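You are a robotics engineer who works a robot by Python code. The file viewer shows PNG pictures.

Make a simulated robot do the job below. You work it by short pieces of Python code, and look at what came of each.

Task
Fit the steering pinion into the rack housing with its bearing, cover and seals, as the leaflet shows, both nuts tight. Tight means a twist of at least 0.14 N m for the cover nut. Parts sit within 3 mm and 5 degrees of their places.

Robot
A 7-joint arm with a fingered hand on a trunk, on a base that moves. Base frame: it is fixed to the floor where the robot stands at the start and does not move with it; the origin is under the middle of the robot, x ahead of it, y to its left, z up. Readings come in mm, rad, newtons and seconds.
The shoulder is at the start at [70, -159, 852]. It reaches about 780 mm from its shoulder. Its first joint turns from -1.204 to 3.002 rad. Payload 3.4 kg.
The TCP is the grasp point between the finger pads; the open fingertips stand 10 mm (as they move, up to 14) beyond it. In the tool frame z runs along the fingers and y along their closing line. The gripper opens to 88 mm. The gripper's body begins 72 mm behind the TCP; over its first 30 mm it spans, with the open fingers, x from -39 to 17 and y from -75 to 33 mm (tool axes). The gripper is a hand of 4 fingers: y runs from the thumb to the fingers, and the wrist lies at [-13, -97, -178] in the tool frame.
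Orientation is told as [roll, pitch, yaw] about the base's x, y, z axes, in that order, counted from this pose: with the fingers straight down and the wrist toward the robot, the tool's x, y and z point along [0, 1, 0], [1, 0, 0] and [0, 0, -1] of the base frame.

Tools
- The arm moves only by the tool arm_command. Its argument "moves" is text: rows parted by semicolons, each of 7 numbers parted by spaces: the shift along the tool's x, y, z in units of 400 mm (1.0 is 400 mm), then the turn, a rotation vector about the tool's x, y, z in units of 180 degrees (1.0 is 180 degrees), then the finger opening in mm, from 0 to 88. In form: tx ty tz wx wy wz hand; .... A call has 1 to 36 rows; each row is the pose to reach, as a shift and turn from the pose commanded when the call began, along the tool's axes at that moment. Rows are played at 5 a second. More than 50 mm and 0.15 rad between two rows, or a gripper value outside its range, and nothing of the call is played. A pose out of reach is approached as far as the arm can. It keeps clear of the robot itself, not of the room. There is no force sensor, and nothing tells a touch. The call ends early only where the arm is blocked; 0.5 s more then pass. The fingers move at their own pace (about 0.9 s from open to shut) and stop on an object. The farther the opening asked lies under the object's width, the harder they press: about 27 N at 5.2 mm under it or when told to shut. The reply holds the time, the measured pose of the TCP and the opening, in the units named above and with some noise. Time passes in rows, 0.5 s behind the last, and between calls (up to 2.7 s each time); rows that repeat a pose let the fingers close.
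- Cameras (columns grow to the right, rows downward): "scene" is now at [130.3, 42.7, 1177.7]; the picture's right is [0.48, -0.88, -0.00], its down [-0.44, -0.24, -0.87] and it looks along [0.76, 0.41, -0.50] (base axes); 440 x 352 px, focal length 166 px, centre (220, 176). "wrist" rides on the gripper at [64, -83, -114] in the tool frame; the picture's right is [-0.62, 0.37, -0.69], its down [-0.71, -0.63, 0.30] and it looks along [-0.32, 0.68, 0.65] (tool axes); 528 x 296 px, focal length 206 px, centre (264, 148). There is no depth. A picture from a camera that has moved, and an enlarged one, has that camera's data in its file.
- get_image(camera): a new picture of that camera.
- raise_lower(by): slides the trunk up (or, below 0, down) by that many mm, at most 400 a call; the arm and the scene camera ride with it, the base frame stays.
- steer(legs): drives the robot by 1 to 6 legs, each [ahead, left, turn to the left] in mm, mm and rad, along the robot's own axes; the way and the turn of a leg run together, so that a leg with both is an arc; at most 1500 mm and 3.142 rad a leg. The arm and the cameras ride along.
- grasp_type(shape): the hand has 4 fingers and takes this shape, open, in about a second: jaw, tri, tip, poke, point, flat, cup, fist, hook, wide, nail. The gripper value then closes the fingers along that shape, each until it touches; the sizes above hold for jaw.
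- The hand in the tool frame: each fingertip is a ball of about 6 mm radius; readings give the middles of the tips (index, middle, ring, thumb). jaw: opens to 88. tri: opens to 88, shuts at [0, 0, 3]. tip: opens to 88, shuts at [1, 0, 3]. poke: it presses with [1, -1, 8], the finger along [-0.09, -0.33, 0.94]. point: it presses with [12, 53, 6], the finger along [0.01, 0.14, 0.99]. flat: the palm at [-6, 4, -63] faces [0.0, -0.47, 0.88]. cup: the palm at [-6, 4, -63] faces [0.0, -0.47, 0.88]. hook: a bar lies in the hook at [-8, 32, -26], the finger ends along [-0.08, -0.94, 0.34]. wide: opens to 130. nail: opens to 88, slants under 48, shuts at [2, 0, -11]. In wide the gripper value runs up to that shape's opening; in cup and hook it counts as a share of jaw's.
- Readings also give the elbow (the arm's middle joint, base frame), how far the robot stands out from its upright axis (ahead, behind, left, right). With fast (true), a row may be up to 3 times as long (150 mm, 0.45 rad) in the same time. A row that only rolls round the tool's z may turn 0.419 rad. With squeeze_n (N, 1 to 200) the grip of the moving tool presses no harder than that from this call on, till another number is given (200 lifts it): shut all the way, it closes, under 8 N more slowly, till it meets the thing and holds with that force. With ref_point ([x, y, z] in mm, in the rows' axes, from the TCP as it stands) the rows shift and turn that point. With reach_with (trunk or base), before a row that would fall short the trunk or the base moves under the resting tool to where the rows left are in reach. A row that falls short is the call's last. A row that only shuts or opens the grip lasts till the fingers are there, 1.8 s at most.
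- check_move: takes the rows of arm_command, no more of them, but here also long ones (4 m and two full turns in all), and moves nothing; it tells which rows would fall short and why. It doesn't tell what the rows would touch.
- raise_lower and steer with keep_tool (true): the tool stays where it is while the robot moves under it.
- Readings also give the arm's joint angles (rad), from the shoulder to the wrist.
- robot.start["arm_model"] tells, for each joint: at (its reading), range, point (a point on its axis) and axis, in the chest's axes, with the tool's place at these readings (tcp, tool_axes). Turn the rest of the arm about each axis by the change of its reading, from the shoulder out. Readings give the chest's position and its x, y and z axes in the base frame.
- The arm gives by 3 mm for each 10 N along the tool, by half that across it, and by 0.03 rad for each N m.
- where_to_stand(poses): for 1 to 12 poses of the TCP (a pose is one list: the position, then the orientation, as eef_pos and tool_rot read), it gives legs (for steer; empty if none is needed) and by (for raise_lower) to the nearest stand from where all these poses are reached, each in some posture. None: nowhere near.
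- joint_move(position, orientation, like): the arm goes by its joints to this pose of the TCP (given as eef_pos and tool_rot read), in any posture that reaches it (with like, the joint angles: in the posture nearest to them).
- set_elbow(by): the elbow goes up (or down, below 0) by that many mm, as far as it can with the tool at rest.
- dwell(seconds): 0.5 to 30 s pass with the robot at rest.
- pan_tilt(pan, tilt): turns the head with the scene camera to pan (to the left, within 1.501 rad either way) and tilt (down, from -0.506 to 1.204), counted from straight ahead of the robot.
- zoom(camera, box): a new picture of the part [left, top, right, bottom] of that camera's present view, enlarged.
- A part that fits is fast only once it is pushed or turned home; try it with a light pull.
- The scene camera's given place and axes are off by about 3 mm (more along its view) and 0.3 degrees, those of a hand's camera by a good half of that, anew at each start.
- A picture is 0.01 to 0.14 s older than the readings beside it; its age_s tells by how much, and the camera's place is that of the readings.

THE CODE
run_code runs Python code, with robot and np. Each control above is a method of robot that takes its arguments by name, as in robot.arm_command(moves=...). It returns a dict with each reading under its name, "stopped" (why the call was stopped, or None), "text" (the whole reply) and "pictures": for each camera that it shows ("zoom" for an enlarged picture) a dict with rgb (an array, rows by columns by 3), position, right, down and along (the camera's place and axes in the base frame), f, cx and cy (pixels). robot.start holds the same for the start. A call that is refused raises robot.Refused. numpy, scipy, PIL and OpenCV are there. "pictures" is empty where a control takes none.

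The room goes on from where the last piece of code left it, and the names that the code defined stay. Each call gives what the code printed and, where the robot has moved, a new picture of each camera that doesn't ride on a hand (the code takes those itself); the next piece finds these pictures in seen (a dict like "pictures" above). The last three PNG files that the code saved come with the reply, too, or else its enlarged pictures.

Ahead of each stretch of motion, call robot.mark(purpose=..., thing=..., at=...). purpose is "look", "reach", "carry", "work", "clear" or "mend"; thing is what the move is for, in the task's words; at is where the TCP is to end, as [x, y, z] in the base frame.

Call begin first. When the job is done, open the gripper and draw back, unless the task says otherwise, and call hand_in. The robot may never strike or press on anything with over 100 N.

Request:
begin()

```text
The code runs in /workdir/runs/start0.
t: 0.0
eef_pos: [548.7, -2.4, 1076.6]
tool_rot: [-0.001, 0.001, 0.001]
gripper_width: 87.8
shape: jaw
fingertips: [[5.3, 48.7, 1.7], [-9.7, 49.8, 2.7], [-22.5, 49.9, 0.4], [-0.4, -49.7, 0.7]]
joint angles: [2.541, -0.204, 0.335, 0.314, -0.251, -1.585, 0.297]
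elbow: [246.4, -92.2, 1060.1]
trunk travel left (down, up): [-474.0, 366.0]
robot x, y, heading: [1.1, 0.5, 0.0]
stands out: [613.0, 225.0, 221.0, 222.0]
chest position: [0.2, 0.2, 851.8]
chest axes: [[1.0, 0.0, -0.0006], [0.0, 1.0, 0.0004], [0.0006, -0.0004, 1.0]]
head pan, tilt: [0.497, 0.52]
at 0 s; pictures: scene
```

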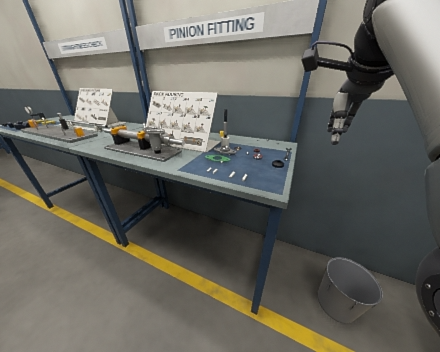

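```python
print(robot.start.keys())
print(robot.start['arm_model'])
print({k:v for k,v in robot.start['pictures']['scene'].items() if k!='rgb'})
from PIL import Image
def save(p,name,s=1):
    im=Image.fromarray(p['rgb'] if isinstance(p,dict) else p)
    if s!=1: im=im.resize((int(im.width*s),int(im.height*s)),Image.LANCZOS)
    im.save(name)
r=robot.zoom(camera='scene',box=[140,85,225,155]); print(r['text']); save(r['pictures']['zoom'],'a.png',2)
r=robot.zoom(camera='scene',box=[190,100,300,195]); save(r['pictures']['zoom'],'b.png',2)
r=robot.zoom(camera='scene',box=[95,105,195,175]); save(r['pictures']['zoom'],'c.png',2)
```

```text
dict_keys(['stopped', 'text', 't', 'eef_pos', 'tool_rot', 'gripper_width', 'shape', 'fingertips', 'joint angles', 'elbow', 'trunk travel left (down, up)', 'robot x, y, heading', 'stands out', 'chest position', 'chest axes', 'head pan, tilt', 'pictures', 'arm_model'])
{'at': [2.54137, -0.20385, 0.33441, 0.31416, -0.2522, -1.58493, 0.29583], 'range': [[-1.15192, 2.96706], [-0.40143, 2.56563], [-2.56563, 2.56563], [0.03491, 2.51327], [-2.86234, 2.86234], [-2.00713, 2.00713], [-3.00197, 3.00197]], 'point': [[69.5, -91.8, 0.4], [69.5, -158.4, 0.4], [115.8, -141.4, 68.2], [245.3, -92.5, 209.7], [300.6, -72.1, 287.7], [450.6, -14.1, 404.4], [483.8, -14.1, 360.5]], 'axis': [[0.0, -1.0, 0.0004], [0.8255, -0.0002, -0.5644], [0.5527, 0.2028, 0.8083], [-0.3789, 0.925, 0.027], [0.755, 0.2921, 0.5871], [0.2334, -0.9564, 0.1757], [0.6021, 0.0002, -0.7984]], 'slides': [False, False, False, False, False, False, False], 'tcp': [547.6, -1.5, 226.6], 'tool_axes': [[-0.0006, 1.0, -0.0002], [1.0, 0.0006, 0.0004], [0.0004, -0.0002, -1.0]]}
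{'position': array([ 130.3,   42.7, 1177.7]), 'right': array([ 4.771e-01, -8.789e-01, -7.000e-04]), 'down': array([-0.4377, -0.2369, -0.8674]), 'along': array([ 0.7621,  0.4141, -0.4977]), 'f': 166.1, 'cx': 220.0, 'cy': 176.0, 'age_s': 0.04}
5.03 times; it has an f, cx and cy of its own
at 0 s; pictures: a.png, b.png, c.png
```

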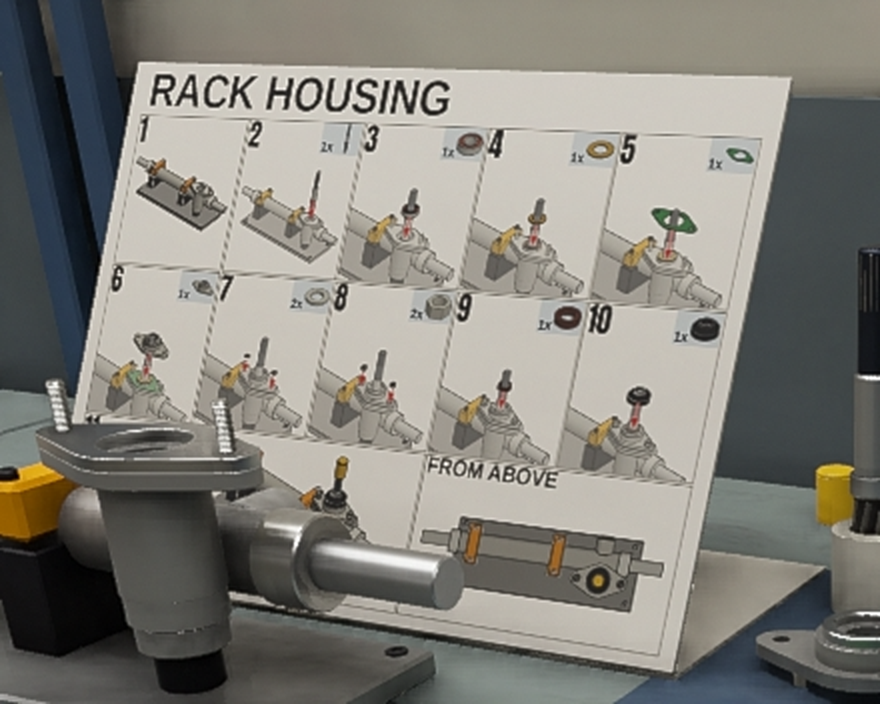

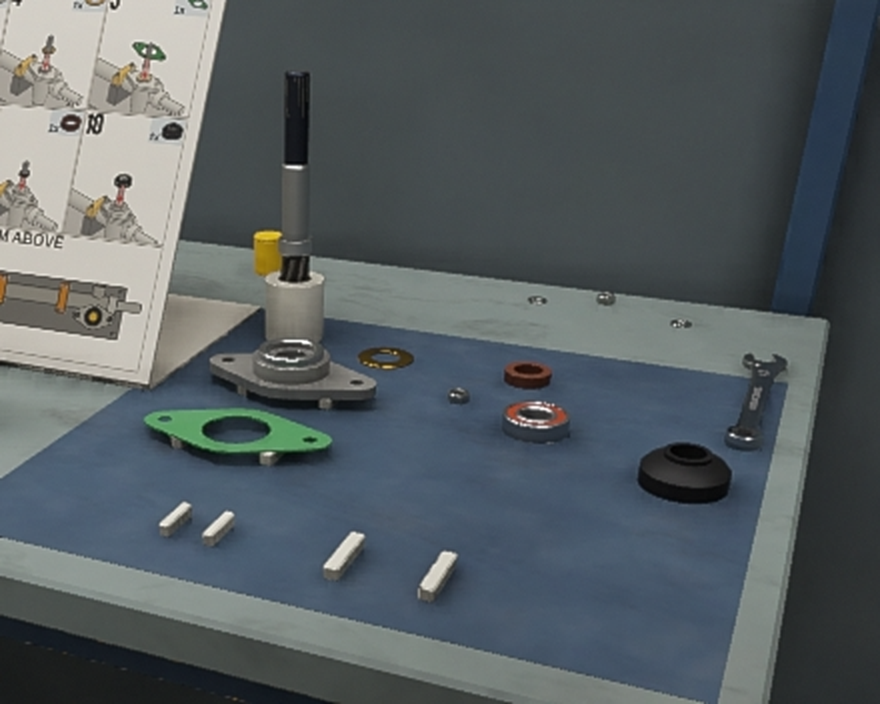

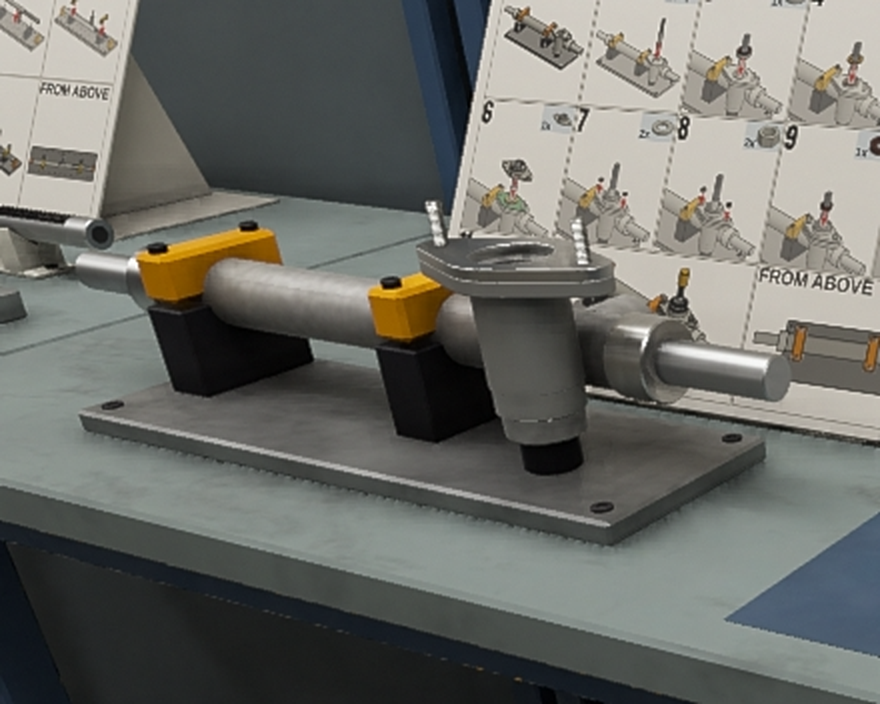

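```python
r=robot.zoom(camera='scene',box=[147,92,185,125]); print(r['text']); save(r['pictures']['zoom'],'a.png',2)
r=robot.zoom(camera='scene',box=[178,95,218,128]); save(r['pictures']['zoom'],'b.png',2)
r=robot.zoom(camera='scene',box=[160,120,215,155]); save(r['pictures']['zoom'],'c.png',2)
print({k:v for k,v in r['pictures']['zoom'].items() if k!='rgb'}, r['pictures']['zoom']['rgb'].shape)
def ray(p,u,v):
    d=np.array(p['along'])+np.array(p['right'])*(u-p['cx'])/p['f']+np.array(p['down'])*(v-p['cy'])/p['f']
    return np.array(p['position'],float),d/np.linalg.norm(d)
def hit(p,u,v,z):
    o,d=ray(p,u,v); return o+d*(z-o[2])/d[2]
def proj(p,X):
    X=np.array(X,float)-p['position']; z=X@p['along']
    return np.array([p['cx']+p['f']*(X@p['right'])/z,p['cy']+p['f']*(X@p['down'])/z]).T
P0=robot.start['pictures']['scene']
for n,(u,v) in dict(legFR=(254,312),legFL=(124,245),bucket=(348,318)).items(): print(n,hit(P0,u,v,0))
for z in (750,800,850,900):
    print(z,[hit(P0,u,v,z).round() for u,v in [(287,203),(294,142),(85,153),(190,171)]])
```

```text
10.67 times; it has an f, cx and cy of its own
{'position': array([ 130.3,   42.7, 1177.7]), 'right': array([ 4.771e-01, -8.789e-01, -7.000e-04]), 'down': array([-0.4377, -0.2369, -0.8674]), 'along': array([ 0.7621,  0.4141, -0.4977]), 'f': 1329.0, 'cx': 480.0, 'cy': 484.0, 'age_s': 0.04} (352, 440, 3)
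legFR [619.07994889  81.91208629   0.        ]
legFL [ 548.48001053 1173.76319783    0.        ]
bucket [ 848.03305114 -399.70299247    0.        ]
750 [array([722.,  57., 750.]), array([1551.,  137.,  750.]), array([ 624., 1360.,  750.]), array([755., 569., 750.])]
800 [array([652.,  55., 800.]), array([1385.,  126.,  800.]), array([ 566., 1206.,  800.]), array([682., 507., 800.])]
850 [array([583.,  54., 850.]), array([1219.,  115.,  850.]), array([ 508., 1052.,  850.]), array([609., 446., 850.])]
900 [array([514.,  52., 900.]), array([1053.,  104.,  900.]), array([451., 898., 900.]), array([536., 384., 900.])]
at 0 s; pictures: a.png, b.png, c.png
```

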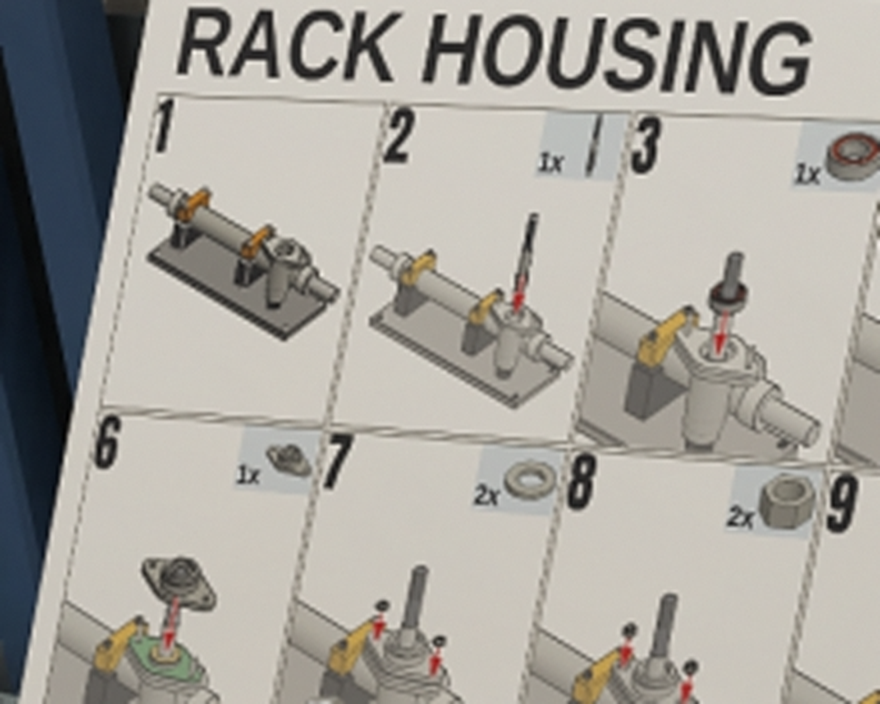

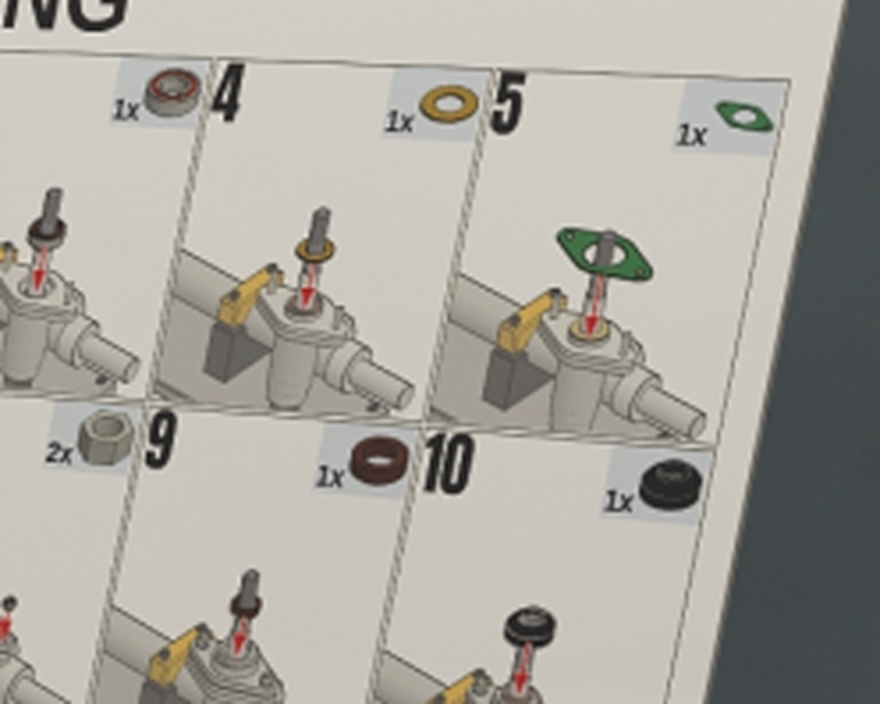

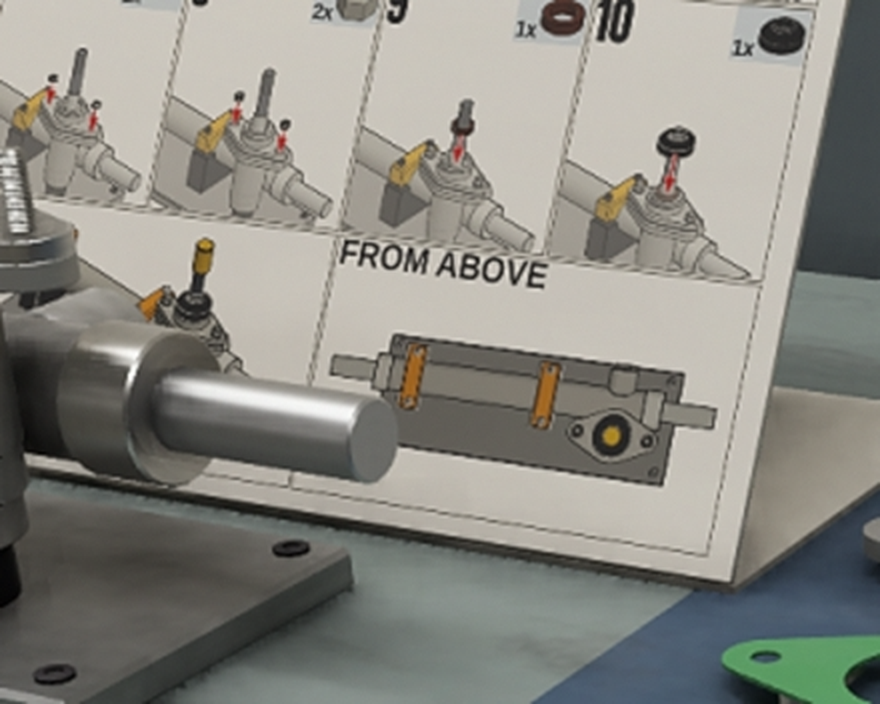

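```python
r=robot.zoom(camera='scene',box=[190,100,300,195]); Zb=r['pictures']['zoom']
r=robot.zoom(camera='scene',box=[95,105,195,175]); Zc=r['pictures']['zoom']
pts=dict(pinion=(295,340),cap=(268,272),cover=(292,395),gasket=(237,448),shim=(386,358),nut1=(458,399),nut2=(606,301),w1=(538,300),w2=(681,324),seal=(528,381),bearing=(536,430),boot=(685,485),sp_a=(765,364),sp_b=(743,438),cornerBR=(828,322),edgeF=(0,535),edgeF2=(715,700),leaf=(150,385))
for k,(u,v) in pts.items(): print(k,hit(Zb,u/2,v/2,850).round())
for k,(u,v) in dict(plateFR=(612,543),plateFL=(80,428),plateBR=(765,460),tower=(552,475),edge=(0,485),edge2=(570,700)).items(): print(k,hit(Zc,u/2,v/2,850).round())
r=robot.zoom(camera='scene',box=[230,170,330,330]); save(r['pictures']['zoom'],'a.png',2)
r=robot.zoom(camera='scene',box=[310,20,400,160]); save(r['pictures']['zoom'],'b.png',2)
r=robot.get_image(camera='wrist'); save(r['pictures']['wrist'],'c.png',2); print(r['text'])
```

```text
pinion [955. 455. 850.]
cap [1106.  559.  850.]
cover [853. 406. 850.]
gasket [757. 396. 850.]
shim [952. 377. 850.]
nut1 [901. 301. 850.]
nut2 [1168.  266.  850.]
w1 [1143.  318.  850.]
w2 [1137.  198.  850.]
seal [958. 268. 850.]
bearing [875. 237. 850.]
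boot [838. 133. 850.]
sp_a [1075.  123.  850.]
sp_b [927. 114. 850.]
cornerBR [1199.   94.  850.]
edgeF [592. 455. 850.]
edgeF2 [622.  75. 850.]
leaf [822. 504. 850.]
plateFR [627. 607. 850.]
plateFL [ 594. 1029.  850.]
plateBR [758. 612. 850.]
tower [680. 707. 850.]
edge [517. 976. 850.]
edge2 [499. 505. 850.]
taken
at 0 s; pictures: a.png, b.png, c.png
```

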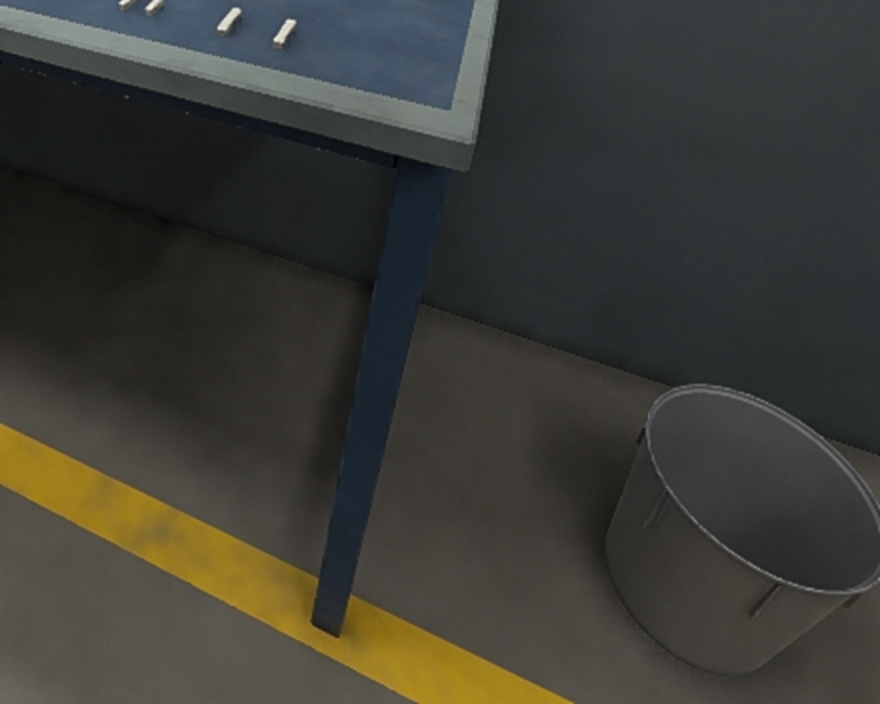

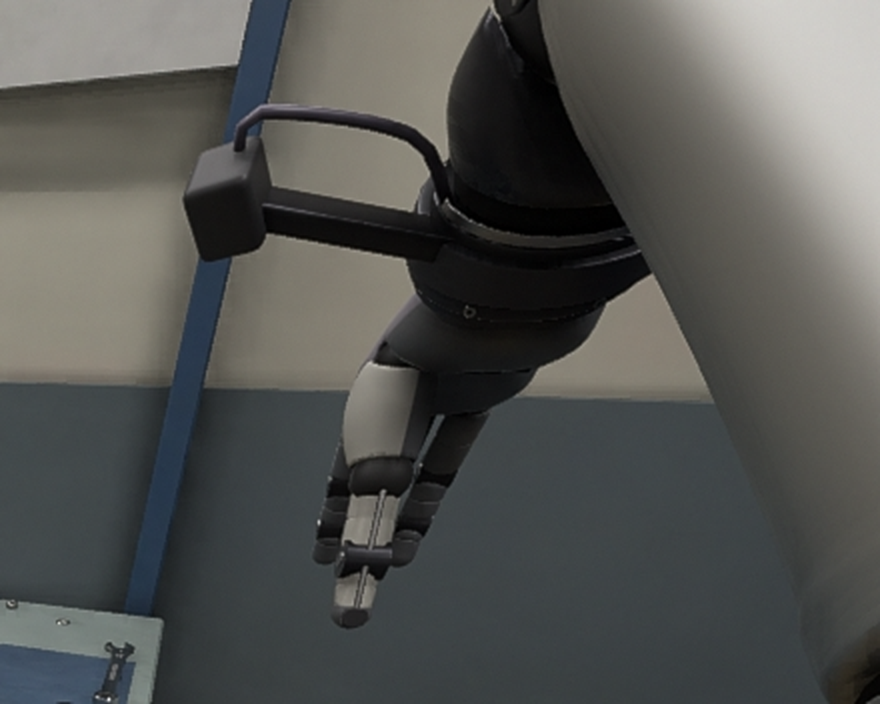

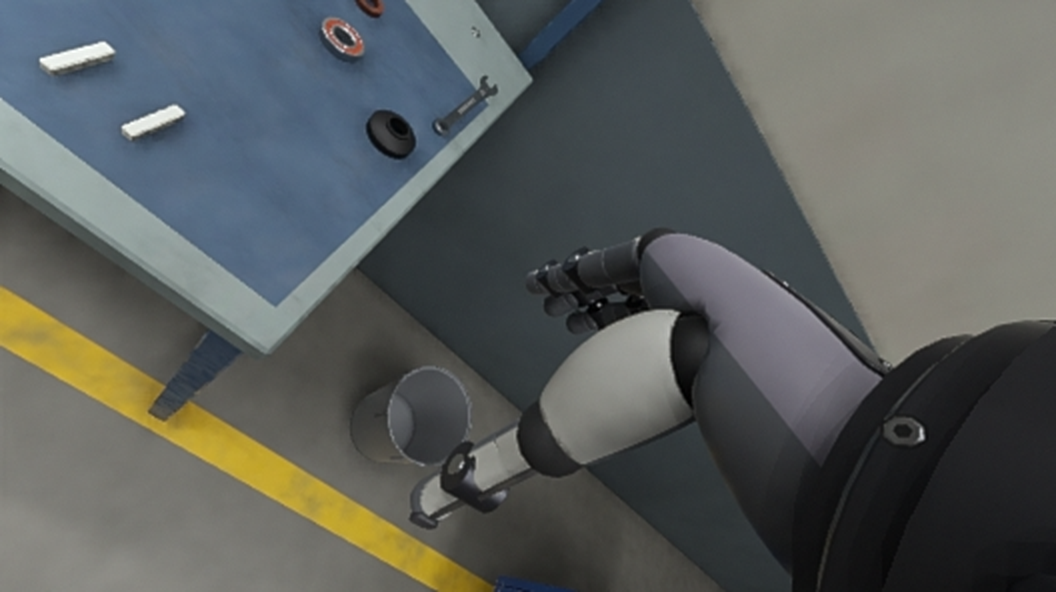

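```python
W0=r['pictures']['wrist']
def tri(obs):
    A=np.zeros((3,3));b=np.zeros(3);R=[]
    for p,u,v in obs:
        o,d=ray(p,u,v);M=np.eye(3)-np.outer(d,d);A+=M;b+=M@o;R.append((o,M))
    X=np.linalg.solve(A,b)
    return X,[round(float(np.linalg.norm(M@(X-o))),2) for o,M in R]
print(tri([(Zb,828/2,322/2),(W0,533/2,78/2)]))
print(tri([(Zb,536/2,413/2),(W0,343/2,37/2)]))
print(tri([(Zb,439/2,570/2),(W0,152/2,118/2)]))
print(tri([(Zb,345/2,550/2),(W0,76/2,55/2)]))
print(tri([(Zb,681/2,324/2),(W0,476/2,32/2)]))
r=robot.zoom(camera='scene',box=[230,170,330,330]);Zd=r['pictures']['zoom']
print(tri([(Zd,472/2,143/2),(W0,268/2,352/2)]))
```

```text
(array([1162.19325259,   93.08931259,  861.29433783]), [0.95, 0.95])
(array([836.90729079, 227.16797807, 877.80742803]), [0.72, 0.72])
(array([637.18523531, 214.77793544, 871.35872884]), [0.56, 0.56])
(array([633.4766927 , 263.70163978, 871.11832265]), [0.07, 0.07])
(array([1083.89867123,  188.96548227,  867.29683786]), [0.54, 0.54])
(array([572.14132682,  53.16298164, 860.15102594]), [0.27, 0.27])
at 0 s; pictures: 013_zoom.png
```

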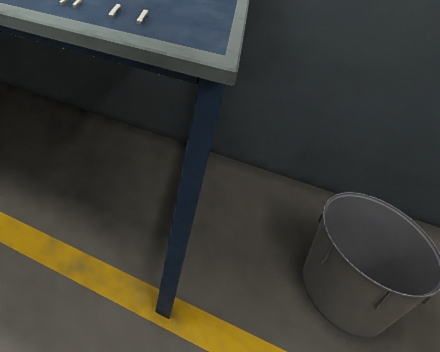

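```python
from scipy.spatial.transform import Rotation as Ro
from scipy.optimize import least_squares
AM=robot.start['arm_model']
Q0=np.array(AM['at']);PT=np.array(AM['point']);AX=np.array(AM['axis']);AX/=np.linalg.norm(AX,axis=1)[:,None];RG=np.array(AM['range'])
T0=np.array(AM['tcp']);R0c=np.array(AM['tool_axes']).T
R00=np.array([[0,1,0],[1,0,0],[0,0,-1.]]).T
def rod(a,t):
    K=np.array([[0,-a[2],a[1]],[a[2],0,-a[0]],[-a[1],a[0],0]]);return np.eye(3)+np.sin(t)*K+(1-np.cos(t))*K@K
def fk(q):
    R=np.eye(3);t=np.zeros(3);pts=[]
    for i in range(7):
        pts.append(R@PT[i]+t)
        Ri=rod(AX[i],q[i]-Q0[i]);ti=PT[i]-Ri@PT[i]
        t=R@ti+t;R=R@Ri
    return R@T0+t,R@R0c,np.array(pts)
def rpy2R(r): return Ro.from_euler('xyz',r).as_matrix()@R00
def R2rpy(R): return Ro.from_matrix(R@R00.T).as_euler('xyz')
ZT=862
pts2={k:hit(Zb,u/2,v/2,ZT) for k,(u,v) in pts.items()}
pts2['tower']=hit(Zc,552/2,470/2,ZT+10)
for k,v in pts2.items(): print(k,v.round())
# tower top & pinion top
def onvert(p,u,v,xy):
    o,d=ray(p,u,v); s=((np.array(xy[:2])-o[:2])@d[:2])/(d[:2]@d[:2]); return o+s*d
print('flange',onvert(Zc,515/2,253/2,pts2['tower']),'pinion top',onvert(Zb,297/2,74/2,pts2['pinion']))
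poses=[list(pts2[k][:2])+[ZT+8,0,0,0] for k in ['cap','nut2','w2','boot','bearing']]+[list(pts2['tower'][:2])+[1000,0,0,0.3],list(pts2['tower'][:2])+[1150,0,0,0.3]]
print(robot.where_to_stand(poses=[[float(x) for x in p] for p in poses])['text'])
print(robot.where_to_stand(poses=[[float(x) for x in p] for p in poses[3:]])['text'])
print(robot.where_to_stand(poses=[[float(x) for x in p] for p in poses[1:2]])['text'])
```

```text
pinion [925. 440. 862.]
cap [1070.  540.  862.]
cover [827. 392. 862.]
gasket [734. 383. 862.]
shim [922. 364. 862.]
nut1 [873. 291. 862.]
nut2 [1130.  258.  862.]
w1 [1106.  308.  862.]
w2 [1101.  192.  862.]
seal [927. 260. 862.]
bearing [848. 229. 862.]
boot [812. 130. 862.]
sp_a [1040.  121.  862.]
sp_b [898. 112. 862.]
cornerBR [1160.   92.  862.]
edgeF [575. 440. 862.]
edgeF2 [604.  74. 862.]
leaf [796. 487. 862.]
tower [648. 668. 872.]
flange [650.46474123 665.70842604 990.25212091] pinion top [ 924.33484266  441.31457789 1050.12485909]
legs: [[450.0, 450.0, 0.0], [0.0, 0.0, 0.524]]
by: 300.0
legs: [[375.0, 450.0, 0.0]]
by: 200.0
legs: [[525.0, 375.0, 0.0]]
by: 200.0
at 0 s; pictures: scene
```

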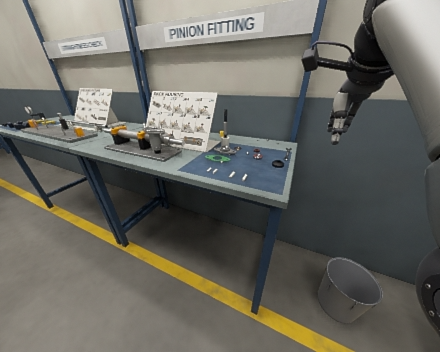

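```python
robot.mark(purpose='look',thing='room between the base and the bench',at=[549,-2,1077])
r=robot.pan_tilt(pan=0.35,tilt=1.2); print(r['text']); 
p=r['pictures'].get('scene') or robot.get_image(camera='scene')['pictures']['scene']
Pd=p
save(p,'a.png',2.5)
```

```text
t: 1.4
eef_pos: [548.9, -2.0, 1077.0]
tool_rot: [0.0, 0.003, 0.001]
gripper_width: 87.8
shape: jaw
fingertips: [[5.3, 48.7, 1.7], [-9.7, 49.8, 2.7], [-22.5, 49.9, 0.4], [-0.4, -49.7, 0.7]]
joint angles: [2.525, -0.209, 0.333, 0.281, -0.253, -1.6, 0.293]
elbow: [245.8, -88.6, 1057.6]
trunk travel left (down, up): [-474.0, 366.0]
robot x, y, heading: [1.1, 0.5, 0.0]
stands out: [613.0, 225.0, 221.0, 222.0]
chest position: [0.2, 0.2, 851.8]
chest axes: [[1.0, 0.0, -0.0006], [0.0, 1.0, 0.0004], [0.0006, -0.0004, 1.0]]
head pan, tilt: [0.349, 1.199]
at 1 s; pictures: scene, a.png
```

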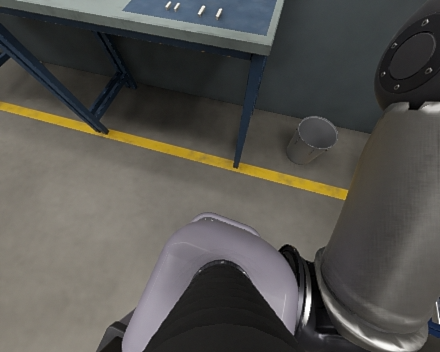

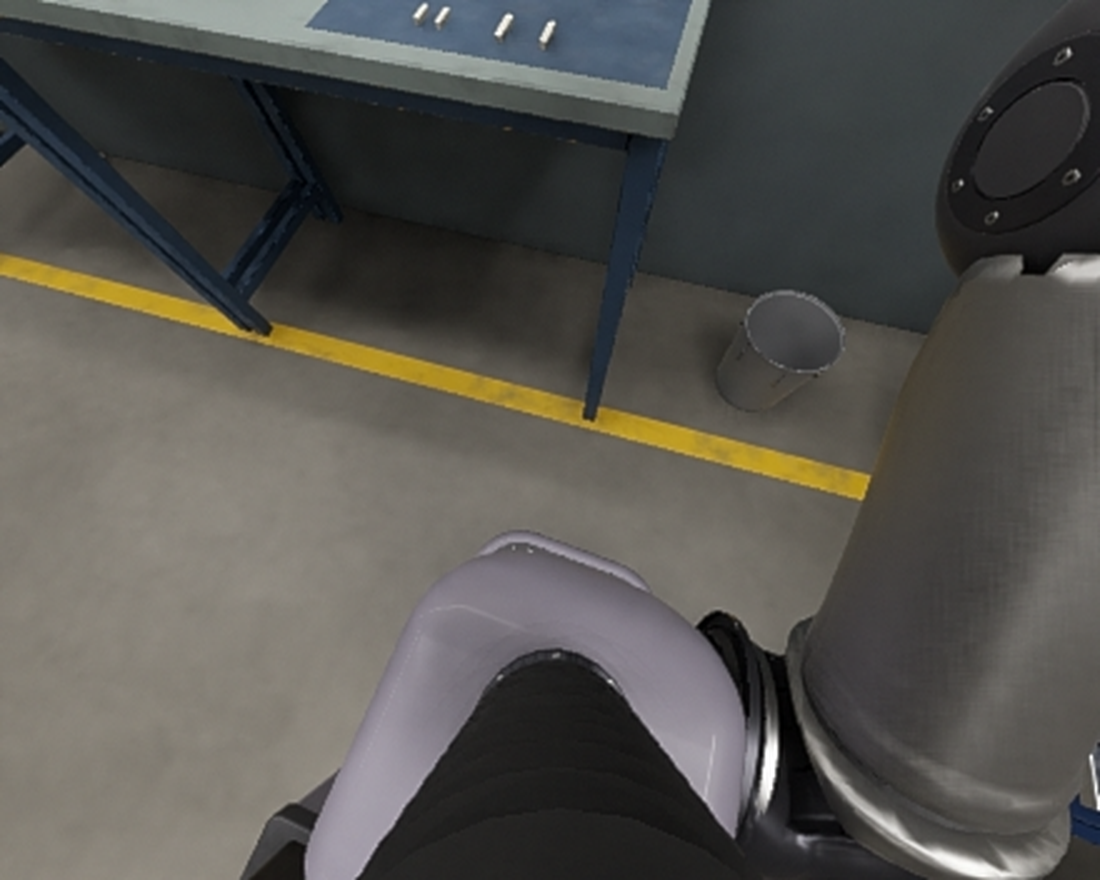

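```python
print({k:v for k,v in Pd.items() if k!='rgb'})
for z in (950,850,750,650,500,300):
    print(z,[hit(Pd,u/2.5,v/2.5,z).round()[:2] for u,v in [(515,533),(640,580),(480,555),(420,605),(720,612),(245,870),(330,775)]])
print(hit(Pd,590/2.5,419/2.5,0),hit(Pd,268/2.5,334/2.5,0))
print(tri([(Pd,683/2.5,113/2.5),(W0,268/2,352/2)]))
print(hit(Pd,0,5/2.5,862),hit(Pd,683/2.5,113/2.5,862))
```

```text
{'position': array([ 103.3,   18.7, 1126. ]), 'right': array([ 3.422e-01, -9.396e-01, -6.000e-04]), 'down': array([-0.8758, -0.3187, -0.3625]), 'along': array([ 0.3404,  0.1246, -0.932 ]), 'f': 166.1, 'cx': 220.0, 'cy': 176.0, 'age_s': 0.027}
950 [array([123.,  42.]), array([123., -12.]), array([110.,  52.]), array([85., 66.]), array([122., -45.]), array([-7., 84.]), array([25., 71.])]
850 [array([135.,  55.]), array([135., -30.]), array([114.,  71.]), array([74., 94.]), array([133., -81.]), array([-69., 121.]), array([-20., 101.])]
750 [array([146.,  68.]), array([146., -48.]), array([118.,  90.]), array([ 63., 121.]), array([ 144., -117.]), array([-132.,  158.]), array([-65., 131.])]
650 [array([158.,  81.]), array([157., -65.]), array([122., 108.]), array([ 53., 148.]), array([ 155., -154.]), array([-195.,  195.]), array([-110.,  161.])]
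500 [array([175., 101.]), array([174., -92.]), array([128., 137.]), array([ 37., 189.]), array([ 171., -208.]), array([-288.,  251.]), array([-177.,  206.])]
300 [array([197., 127.]), array([ 197., -127.]), array([135., 175.]), array([ 15., 243.]), array([ 193., -280.]), array([-414.,  325.]), array([-266.,  265.])]
[617.9826138  80.5721382   0.       ] [ 548.26414373 1151.39213171    0.        ]
(array([572.56879501,  51.42724953, 859.48017066]), [2.0, 2.0])
[488.48714298 833.95107524 862.        ] [568.52291387  49.1626198  862.        ]
at 1 s; pictures: none, as the robot has not moved
```

```python
TH=np.radians(4.0);TO=np.array([571,52.])
U=np.array([np.cos(TH),np.sin(TH)]);V=np.array([-np.sin(TH),np.cos(TH)])
def uv(p): d=np.array(p[:2])-TO; return np.array([d@U,d@V])
def xy(u,v): return TO+u*U+v*V
for k,v in pts2.items(): print(k,uv(v).round())
o,d=ray(P0,216.5,92.5); vv=uv(pts2['leaf'])[1]; s=(vv-(o[:2]-TO)@V)/(d[:2]@V); X=o+s*d; print('leaf top',X,uv(X))
o,d=ray(P0,153,91); s=(X[2]-o[2])/d[2]; print(o+s*d)
print('leaf back',uv(hit(Zb,262/2,309/2,862)))
def Rz(a): return rod(np.array([0,0,1.]),a)
def ik(p,R,q0,base,w=0.02):
    # base=(x,y,heading,chest z)
    Rb=Rz(base[2]);pc=Rb.T@(np.array(p)-[base[0],base[1],base[3]]);Rc=Rb.T@R
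    def f(q):
        t,Rr,_=fk(q);return np.r_[(t-pc)/100,Ro.from_matrix(Rr@Rc.T).as_rotvec(),w*0.01*(q-q0)]
    s=least_squares(f,np.clip(q0,RG[:,0]+1e-3,RG[:,1]-1e-3),bounds=(RG[:,0],RG[:,1]),max_nfev=60)
    t,Rr,P=fk(s.x)
    return s.x,np.linalg.norm(t-pc),np.linalg.norm(Ro.from_matrix(Rr@Rc.T).as_rotvec()),(Rb@P.T).T+[base[0],base[1],base[3]]
for cu,cv,h,z in [(-210,470,25,1100),(-200,450,30,1080),(-220,520,10,1100)]:
    b=(*xy(cu,cv),TH+np.radians(h),z); sh=Rz(b[2])@[69.5,-158.4,0]+[b[0],b[1],z]
    print(b,uv(sh).round())
    for k in ['pinion','cap','nut2','w1','w2','boot','gasket','tower']:
        p=pts2[k]; hd=np.linalg.norm(p[:2]-sh[:2]); print(' ',k,round(hd),round(np.hypot(hd-98,1045-z)))
```

```text
pinion [380. 362.]
cap [532. 452.]
cover [279. 322.]
gasket [185. 319.]
shim [372. 287.]
nut1 [318. 217.]
nut2 [572. 167.]
w1 [551. 218.]
w2 [538. 103.]
seal [370. 182.]
bearing [289. 158.]
boot [246.  61.]
sp_a [473.  36.]
sp_b [330.  37.]
cornerBR [590.  -1.]
edgeF [ 31. 387.]
edgeF2 [34. 20.]
leaf [255. 418.]
tower [120. 609.]
leaf top [ 928.8377772   495.91523632 1127.06839477] [387.93206389 417.8723796 ]
[ 880.90598733  884.30322526 1127.06839477]
leaf back [436.83532544 414.96838927]
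(np.float64(328.726006785698), np.float64(506.2062441358511), np.float64(0.5061454830783556), 1100) [-80. 356.]
  pinion 460 367
  cap 619 524
  nut2 679 583
  w1 646 551
  w2 668 573
  boot 440 346
  gasket 268 179
  tower 322 231
(np.float64(340.0967767631788), np.float64(486.9525278680958), np.float64(0.593411945678072), 1080) [-61. 348.]
  pinion 441 345
  cap 602 505
  nut2 658 561
  w1 626 529
  w2 647 550
  boot 420 324
  gasket 248 154
  tower 318 222
(np.float64(315.2625425958935), np.float64(555.386881911401), np.float64(0.24434609527920614), 1100) [-124.  376.]
  pinion 504 410
  cap 660 565
  nut2 727 631
  w1 694 598
  w2 716 621
  boot 486 392
  gasket 315 224
  tower 337 245
at 1 s; pictures: none, as the robot has not moved
```

```python
g=xy(-240,500);print(g)
robot.mark(purpose='reach',thing='steering pinion (stand at the bench)',at=[797,757,1327])
r=robot.raise_lower(by=250)
r=robot.steer(legs=[[float(g[0]-1),float(g[1]),0],[0,0,0.40]]);print(r['text'])
r=robot.pan_tilt(pan=-0.35,tilt=0.85);print(r['text'])
```

```text
[296.70639107 534.04047143]
t: 9.7
eef_pos: [816.1, 729.9, 1326.6]
tool_rot: [0.002, 0.0, 0.384]
gripper_width: 87.8
shape: jaw
fingertips: [[5.3, 48.7, 1.7], [-9.7, 49.8, 2.7], [-22.5, 49.9, 0.4], [-0.4, -49.7, 0.7]]
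joint angles: [2.539, -0.202, 0.34, 0.312, -0.258, -1.585, 0.297]
elbow: [568.9, 534.0, 1314.2]
trunk travel left (down, up): [-724.0, 116.0]
robot x, y, heading: [306.3, 524.9, 0.384]
stands out: [613.0, 251.0, 247.0, 265.0]
chest position: [305.5, 528.1, 1101.0]
chest axes: [[0.9277, 0.3733, -0.0005], [-0.3733, 0.9277, 0.0007], [0.0008, -0.0004, 1.0]]
head pan, tilt: [0.349, 1.199]
t: 11.2
eef_pos: [816.2, 729.9, 1326.6]
tool_rot: [0.002, 0.003, 0.381]
gripper_width: 87.8
shape: jaw
fingertips: [[5.3, 48.7, 1.7], [-9.7, 49.8, 2.7], [-22.5, 49.9, 0.4], [-0.4, -49.7, 0.7]]
joint angles: [2.539, -0.202, 0.34, 0.312, -0.258, -1.585, 0.297]
elbow: [567.3, 534.1, 1311.0]
trunk travel left (down, up): [-724.0, 116.0]
robot x, y, heading: [306.3, 524.9, 0.384]
stands out: [613.0, 251.0, 247.0, 265.0]
chest position: [305.5, 528.3, 1101.0]
chest axes: [[0.9279, 0.3729, -0.0006], [-0.3729, 0.9279, 0.0005], [0.0008, -0.0002, 1.0]]
head pan, tilt: [-0.351, 0.85]
at 11 s; pictures: scene
```

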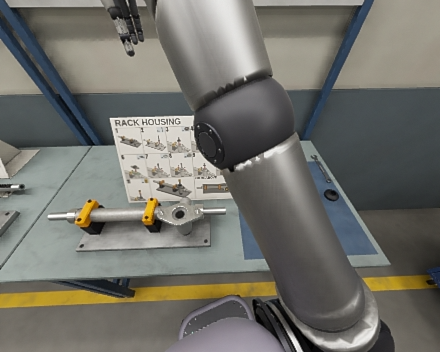

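```python
def Z(box,cam='scene',name=None,s=2):
    p=robot.zoom(camera=cam,box=[float(b) for b in box])['pictures']['zoom']
    if name: save(p,name,s)
    return p
def G(cam,name=None,s=2):
    p=robot.get_image(camera=cam)['pictures'][cam]
    if name: save(p,name,s)
    return p
P1=seen['scene']
Z1=Z([150,190,212,240],name='a.png',s=2.5)
Z2=Z([118,150,200,205],name='b.png',s=2.5)
W1=G('wrist','c.png')
print({k:v for k,v in P1.items() if k!='rgb'})
```

```text
{'position': array([ 430.6,  548.9, 1399.7]), 'right': array([ 3.140e-02, -9.995e-01, -2.000e-04]), 'down': array([-0.7512, -0.0235, -0.6596]), 'along': array([ 0.6593,  0.0209, -0.7516]), 'f': 166.1, 'cx': 220.0, 'cy': 176.0, 'age_s': 0.027}
at 11 s; pictures: a.png, b.png, c.png
```

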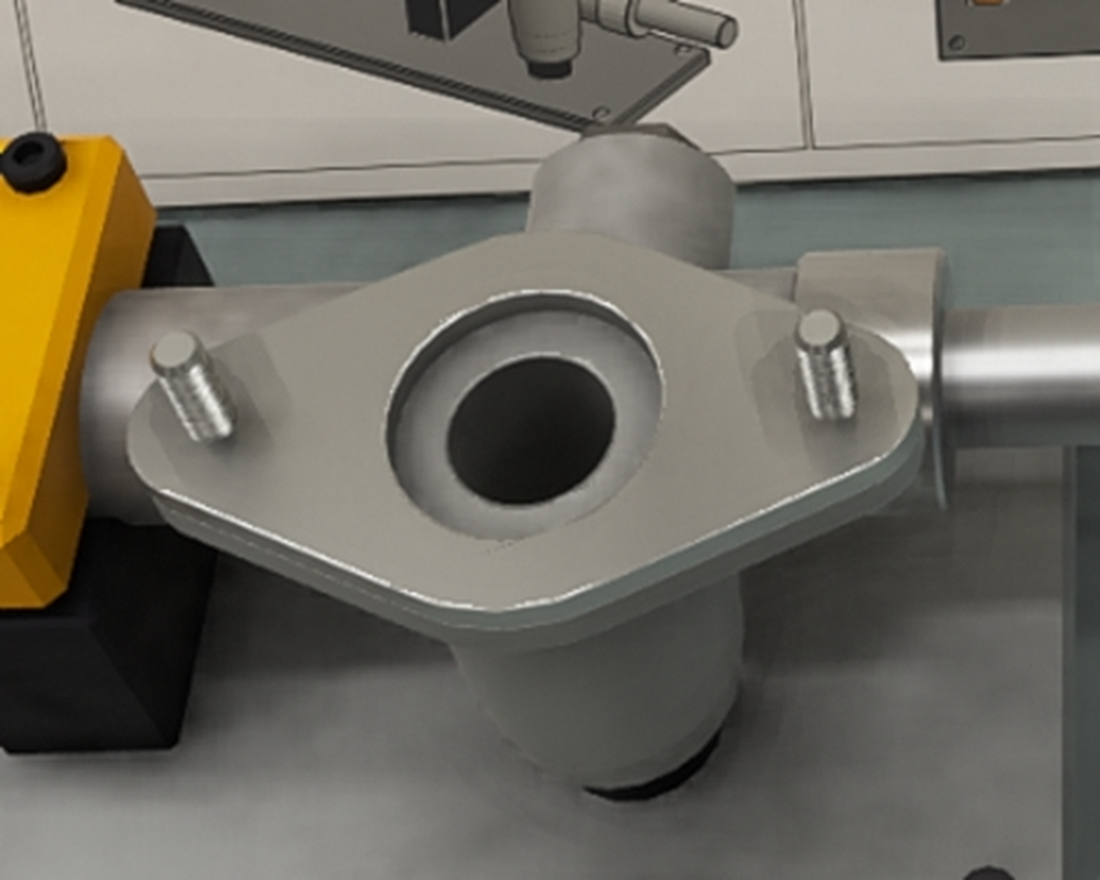

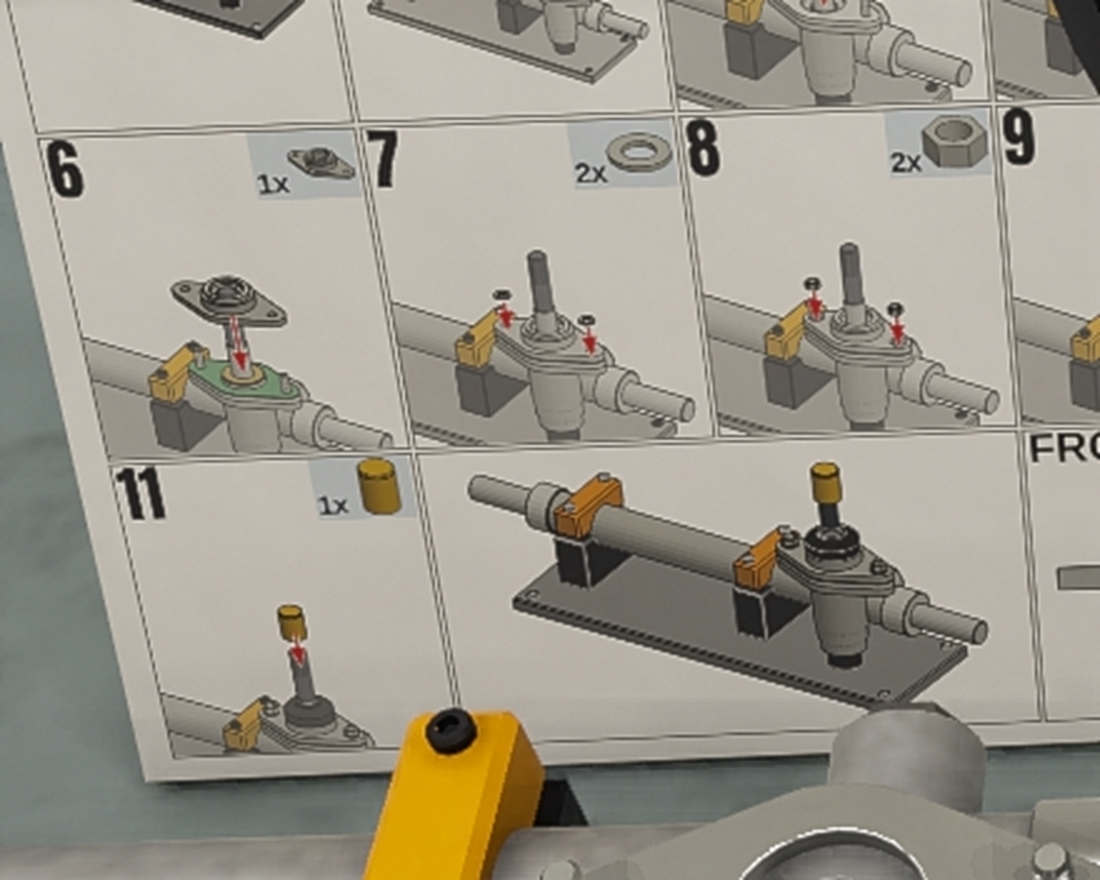

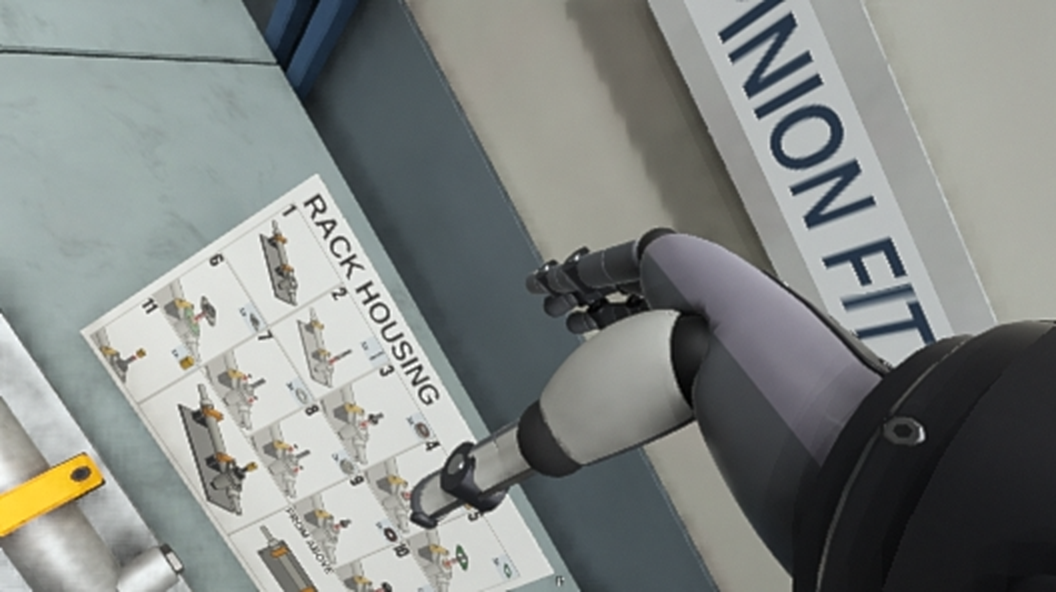

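```python
sL,e=tri([(Zc,433/2,204/2),(Z1,174/2.5,349/2.5)]);print(sL,e)
sR,e=tri([(Zc,578/2,221/2),(Z1,821/2.5,326/2.5)]);print(sR,e)
print(np.linalg.norm(sL-sR),np.degrees(np.arctan2(*(sL-sR)[[1,0]])))
c,e=tri([(Zc,509/2,253/2),(Z1,526/2.5,415/2.5)]);print(c,e)
for n,(u,v) in dict(l=(385,425),r=(666,390),t=(548,290),b=(503,543),fl=(128,437),fr=(920,392),ft=(545,230),fb=(500,608),sLb=(214,428),sRb=(832,408)).items(): print(n,hit(Z1,u/2.5,v/2.5,c[2]).round(1))
for n,(u,v) in dict(l=(446,437),r=(616,420),t=(545,355),b=(520,505)).items(): print(n,hit(Z1,u/2.5,v/2.5,c[2]-10).round(1))
```

```text
[ 647.72769344  715.9185885  1010.21118613] [0.5, 0.5]
[ 653.99552729  619.20187889 1010.93628667] [0.78, 0.78]
96.92230615632666 93.70793157068334
[648.50709793 666.60892684 990.85806199] [0.79, 0.79]
l [646.8 687.7 990.9]
r [654.2 645.2 990.9]
t [671.5 667.  990.9]
b [627.9 665.6 990.9]
fl [643.6 726.9 990.9]
fr [655.1 605.5 990.9]
ft [682.6 669.5 990.9]
fb [617.6 664.  990.9]
sLb [645.5 714.  990.9]
sRb [651.9 618.9 990.9]
l [650.3 681.  980.9]
r [654.2 654.6 980.9]
t [665.4 668.1 980.9]
b [639.1 667.  980.9]
at 11 s; pictures: none, as the robot has not moved
```

```python
ps=[robot.get_image(camera='wrist') for i in range(6)]
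print(ps[0].keys())
for q in ps: 
    p=q['pictures']['wrist']; print(p['position'],p['along'],p['right'],q.get('eef_pos'),q.get('tool_rot'),q.get('t'))
for i in range(3):
    p=G('scene');print(p['position'],p['along'],p['right'])
def camR(p): return np.array([p['right'],p['down'],p['along']]).T
Rt=rpy2R(r['tool_rot']);p=ps[0]['pictures']['wrist']
print(Rt.T@(p['position']-np.array(r['eef_pos'])),Rt.T@camR(p))
Rt=rpy2R(robot.start['tool_rot']);p=W0
print(Rt.T@(p['position']-np.array(robot.start['eef_pos'])),Rt.T@camR(p))
```

```text
dict_keys(['stopped', 'text', 'taken', 'pictures'])
[ 714.5  757.8 1443.3] [ 0.7547 -0.0447 -0.6545] [ 0.5736 -0.4392  0.6915] None None None
[ 714.5  757.8 1443.3] [ 0.7547 -0.0447 -0.6545] [ 0.5736 -0.4392  0.6915] None None None
[ 714.5  757.8 1443.3] [ 0.7547 -0.0447 -0.6545] [ 0.5736 -0.4392  0.6915] None None None
[ 714.5  757.8 1443.3] [ 0.7547 -0.0447 -0.6545] [ 0.5736 -0.4392  0.6915] None None None
[ 714.5  757.8 1443.3] [ 0.7547 -0.0447 -0.6545] [ 0.5736 -0.4392  0.6915] None None None
[ 714.5  757.8 1443.3] [ 0.7547 -0.0447 -0.6545] [ 0.5736 -0.4392  0.6915] None None None
[ 430.6  548.9 1399.7] [ 0.6593  0.0209 -0.7516] [ 3.140e-02 -9.995e-01 -2.000e-04]
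[ 430.6  548.9 1399.7] [ 0.6593  0.0209 -0.7516] [ 3.140e-02 -9.995e-01 -2.000e-04]
[ 430.6  548.9 1399.7] [ 0.6593  0.0209 -0.7516] [ 3.140e-02 -9.995e-01 -2.000e-04]
[  63.94918692  -84.38255928 -116.31971107] [[-0.6196125  -0.71508194 -0.32343335]
 [ 0.36707679 -0.62827122  0.68592169]
 [-0.69384496  0.30625664  0.65179961]]
[  64.36711866  -83.15151692 -115.98133155] [[-0.62136105 -0.71336436 -0.32402786]
 [ 0.36818753 -0.63100997  0.68293042]
 [-0.69154752  0.30504468  0.65474175]]
at 11 s; pictures: none, as the robot has not moved
```

```python
LOG=[]
ST={}
CP=np.array([64.1,-83.8,-116.1]);CR=Ro.from_matrix(Rt.T@camR(W0)).as_matrix()
def toolpose(p):
    R=Ro.from_matrix(camR(p)).as_matrix()@CR.T
    return p['position']-R@CP,R
def after(r):
    w=G('wrist'); LOG.append((np.array(r['eef_pos']),rpy2R(r['tool_rot']),w['position'],camR(w)))
    ST['r']=r;ST['w']=w;ST['m'],ST['mR']=toolpose(w)
    return w
def sync():
    ST['p'],ST['R']=ST['m'].copy(),ST['mR'].copy()
def show(r=None):
    r=r or ST['r']
    print('t',r['t'],'stop',r['stopped'],'eef',r['eef_pos'],r['tool_rot'],'cam-derived',ST['m'].round(1),R2rpy(ST['mR']).round(4),'\n cmd',ST['p'].round(1),R2rpy(ST['R']).round(4),'w',r['gripper_width'],r['fingertips'],'\n q',r['joint angles'],'elbow',r['elbow'],'chest z',r['chest position'][2])
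def YR(yaw,tilt=0,tx=0):
    # fingers down, yaw about the vertical, then a lean about the tool's y (tilt) and x (tx)
    return Rz(yaw)@R00@rod(np.array([0,1.,0]),tilt)@rod(np.array([1.,0,0]),tx)
def plan(wps):
    # wps: (p,R,open,step_mm[,step_rad])
    p0,R0,o0=ST['p'],ST['R'],ST['o'];rows=[]
    for w in wps:
        p1=p0 if w[0] is None else np.array(w[0],float);R1=R0 if w[1] is None else w[1];o1=o0 if w[2] is None else w[2]
        st=w[3] if len(w)>3 else 40;sr=w[4] if len(w)>4 else 0.13
        rv=Ro.from_matrix(R0.T@R1).as_rotvec()
        n=max(1,int(np.ceil(np.linalg.norm(p1-p0)/st-1e-6)),int(np.ceil(np.linalg.norm(rv)/sr-1e-6)))
        for i in range(1,n+1):
            f=i/n;rows.append((p0+(p1-p0)*f,R0@Ro.from_rotvec(rv*f).as_matrix(),o0+(o1-o0)*f))
        p0,R0,o0=p1,R1,o1
    return rows
def enc(rows):
    s=[]
    for p,R,o in rows:
        t=ST['R'].T@(p-ST['p'])/400;w=Ro.from_matrix(ST['R'].T@R).as_rotvec()/np.pi
        s.append(' '.join('%.6f'%x for x in [*t,*w])+' %.2f'%o)
    return '; '.join(s)
def chk(wps):
    rows=plan(wps);k=max(1,int(np.ceil(len(rows)/36)));rows=rows[::-1][::k][::-1]
    t=robot.check_move(moves=enc(rows))['text'];print(len(rows),t);return t
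def play(rows,**kw):
    while rows:
        part,rows=rows[:36],rows[36:]
        r=robot.arm_command(moves=enc(part),**kw)
        ST['p'],ST['R'],ST['o']=part[-1]
        after(r)
        if r['stopped'] or np.linalg.norm(ST['m']-ST['p'])>12:
            print('!!',r['text']);sync();ST['bad']=True;return r
    ST['bad']=False
    return r
def go(wps,quiet=False,**kw):
    r=play(plan(wps),**kw)
    if not quiet: show(r)
    return r
def mark(pu,th,at): robot.mark(purpose=pu,thing=th,at=[round(float(x),1) for x in at])
after(r);sync();ST['o']=88
print(ST['p'],R2rpy(ST['R']))
wp=[([880,520,1250],YR(0.2),70),([915,445,1170],YR(0.1),55),([922,441,1115],YR(0.1),50,30)]
chk(wp)
```

```text
[ 816.22709162  729.76624685 1327.2131036 ] [ 0.00057242 -0.00059375  0.38317868]
11 every row is in reach
fingertips at the last pose, as now bent (base frame): [[968.0, 452.0, 1113.0], [971.0, 438.0, 1112.0], [972.0, 424.0, 1115.0], [870.0, 437.0, 1115.0]]
at 11 s; pictures: scene
```

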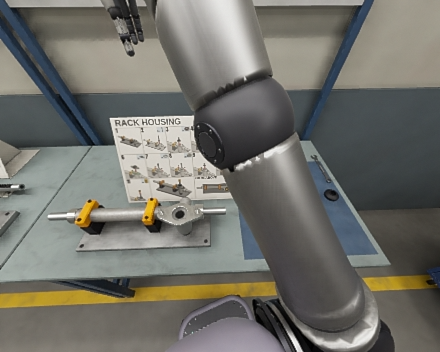

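```python
mark('reach','steering pinion',[922,441,1030])
go(wp)
W2=ST['w'];save(W2,'a.png',2)
```

```text
t 14.7 stop None eef [922.4, 440.3, 1116.8] [0.002, 0.003, 0.1] cam-derived [ 922.9  439.5 1114.3] [0.0011 0.0022 0.1003] 
 cmd [ 922.  441. 1115.] [0.  0.  0.1] w 50.6 [[4.6, 30.0, 3.9], [-8.7, 30.8, 2.8], [-22.7, 30.6, -0.2], [0.6, -32.0, 2.3]] 
 q [2.916, 0.49, 0.023, 1.583, -0.77, -0.744, 0.456] elbow [553.4, 315.8, 1335.6] chest z 1101.1
at 15 s; pictures: scene, a.png
```

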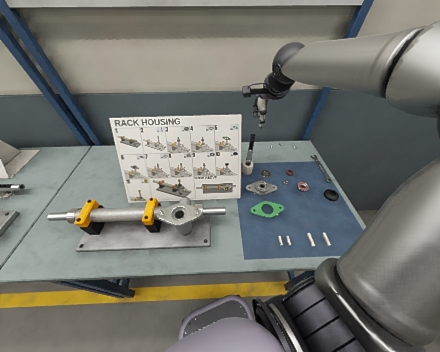

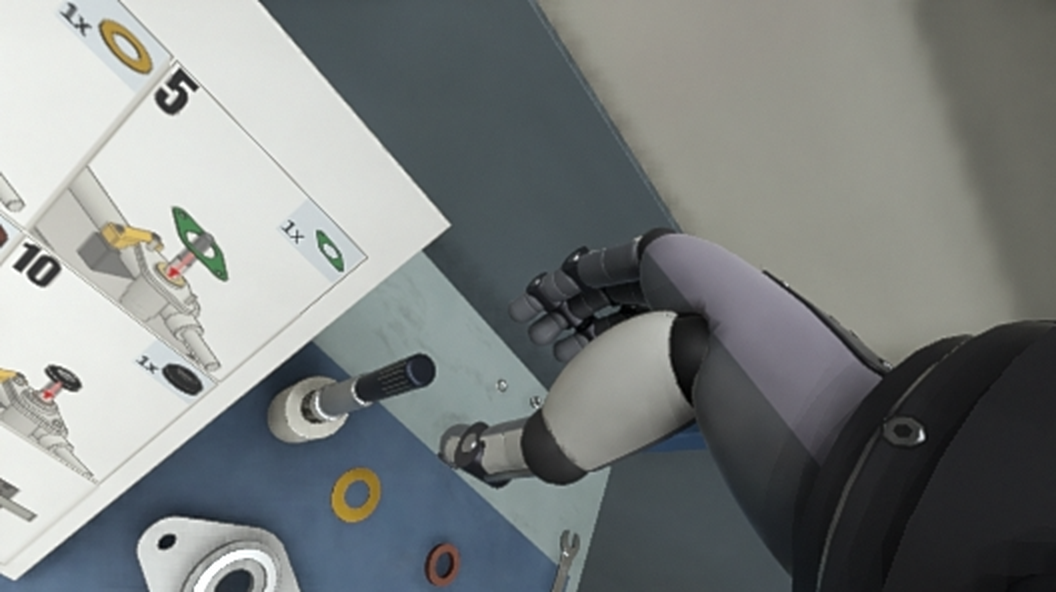

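```python
P2=seen['scene']
Za=Z([222,120,282,180],name='a.png',s=2.5)
Zw=Z([120,160,240,230],'wrist',name='b.png',s=2)
Ze=Z([240,165,315,225],name='c.png',s=2.5)
print(Zw['f'],Zw['rgb'].shape)
```

```text
869.8 (296, 528, 3)
at 15 s; pictures: a.png, b.png, c.png
```

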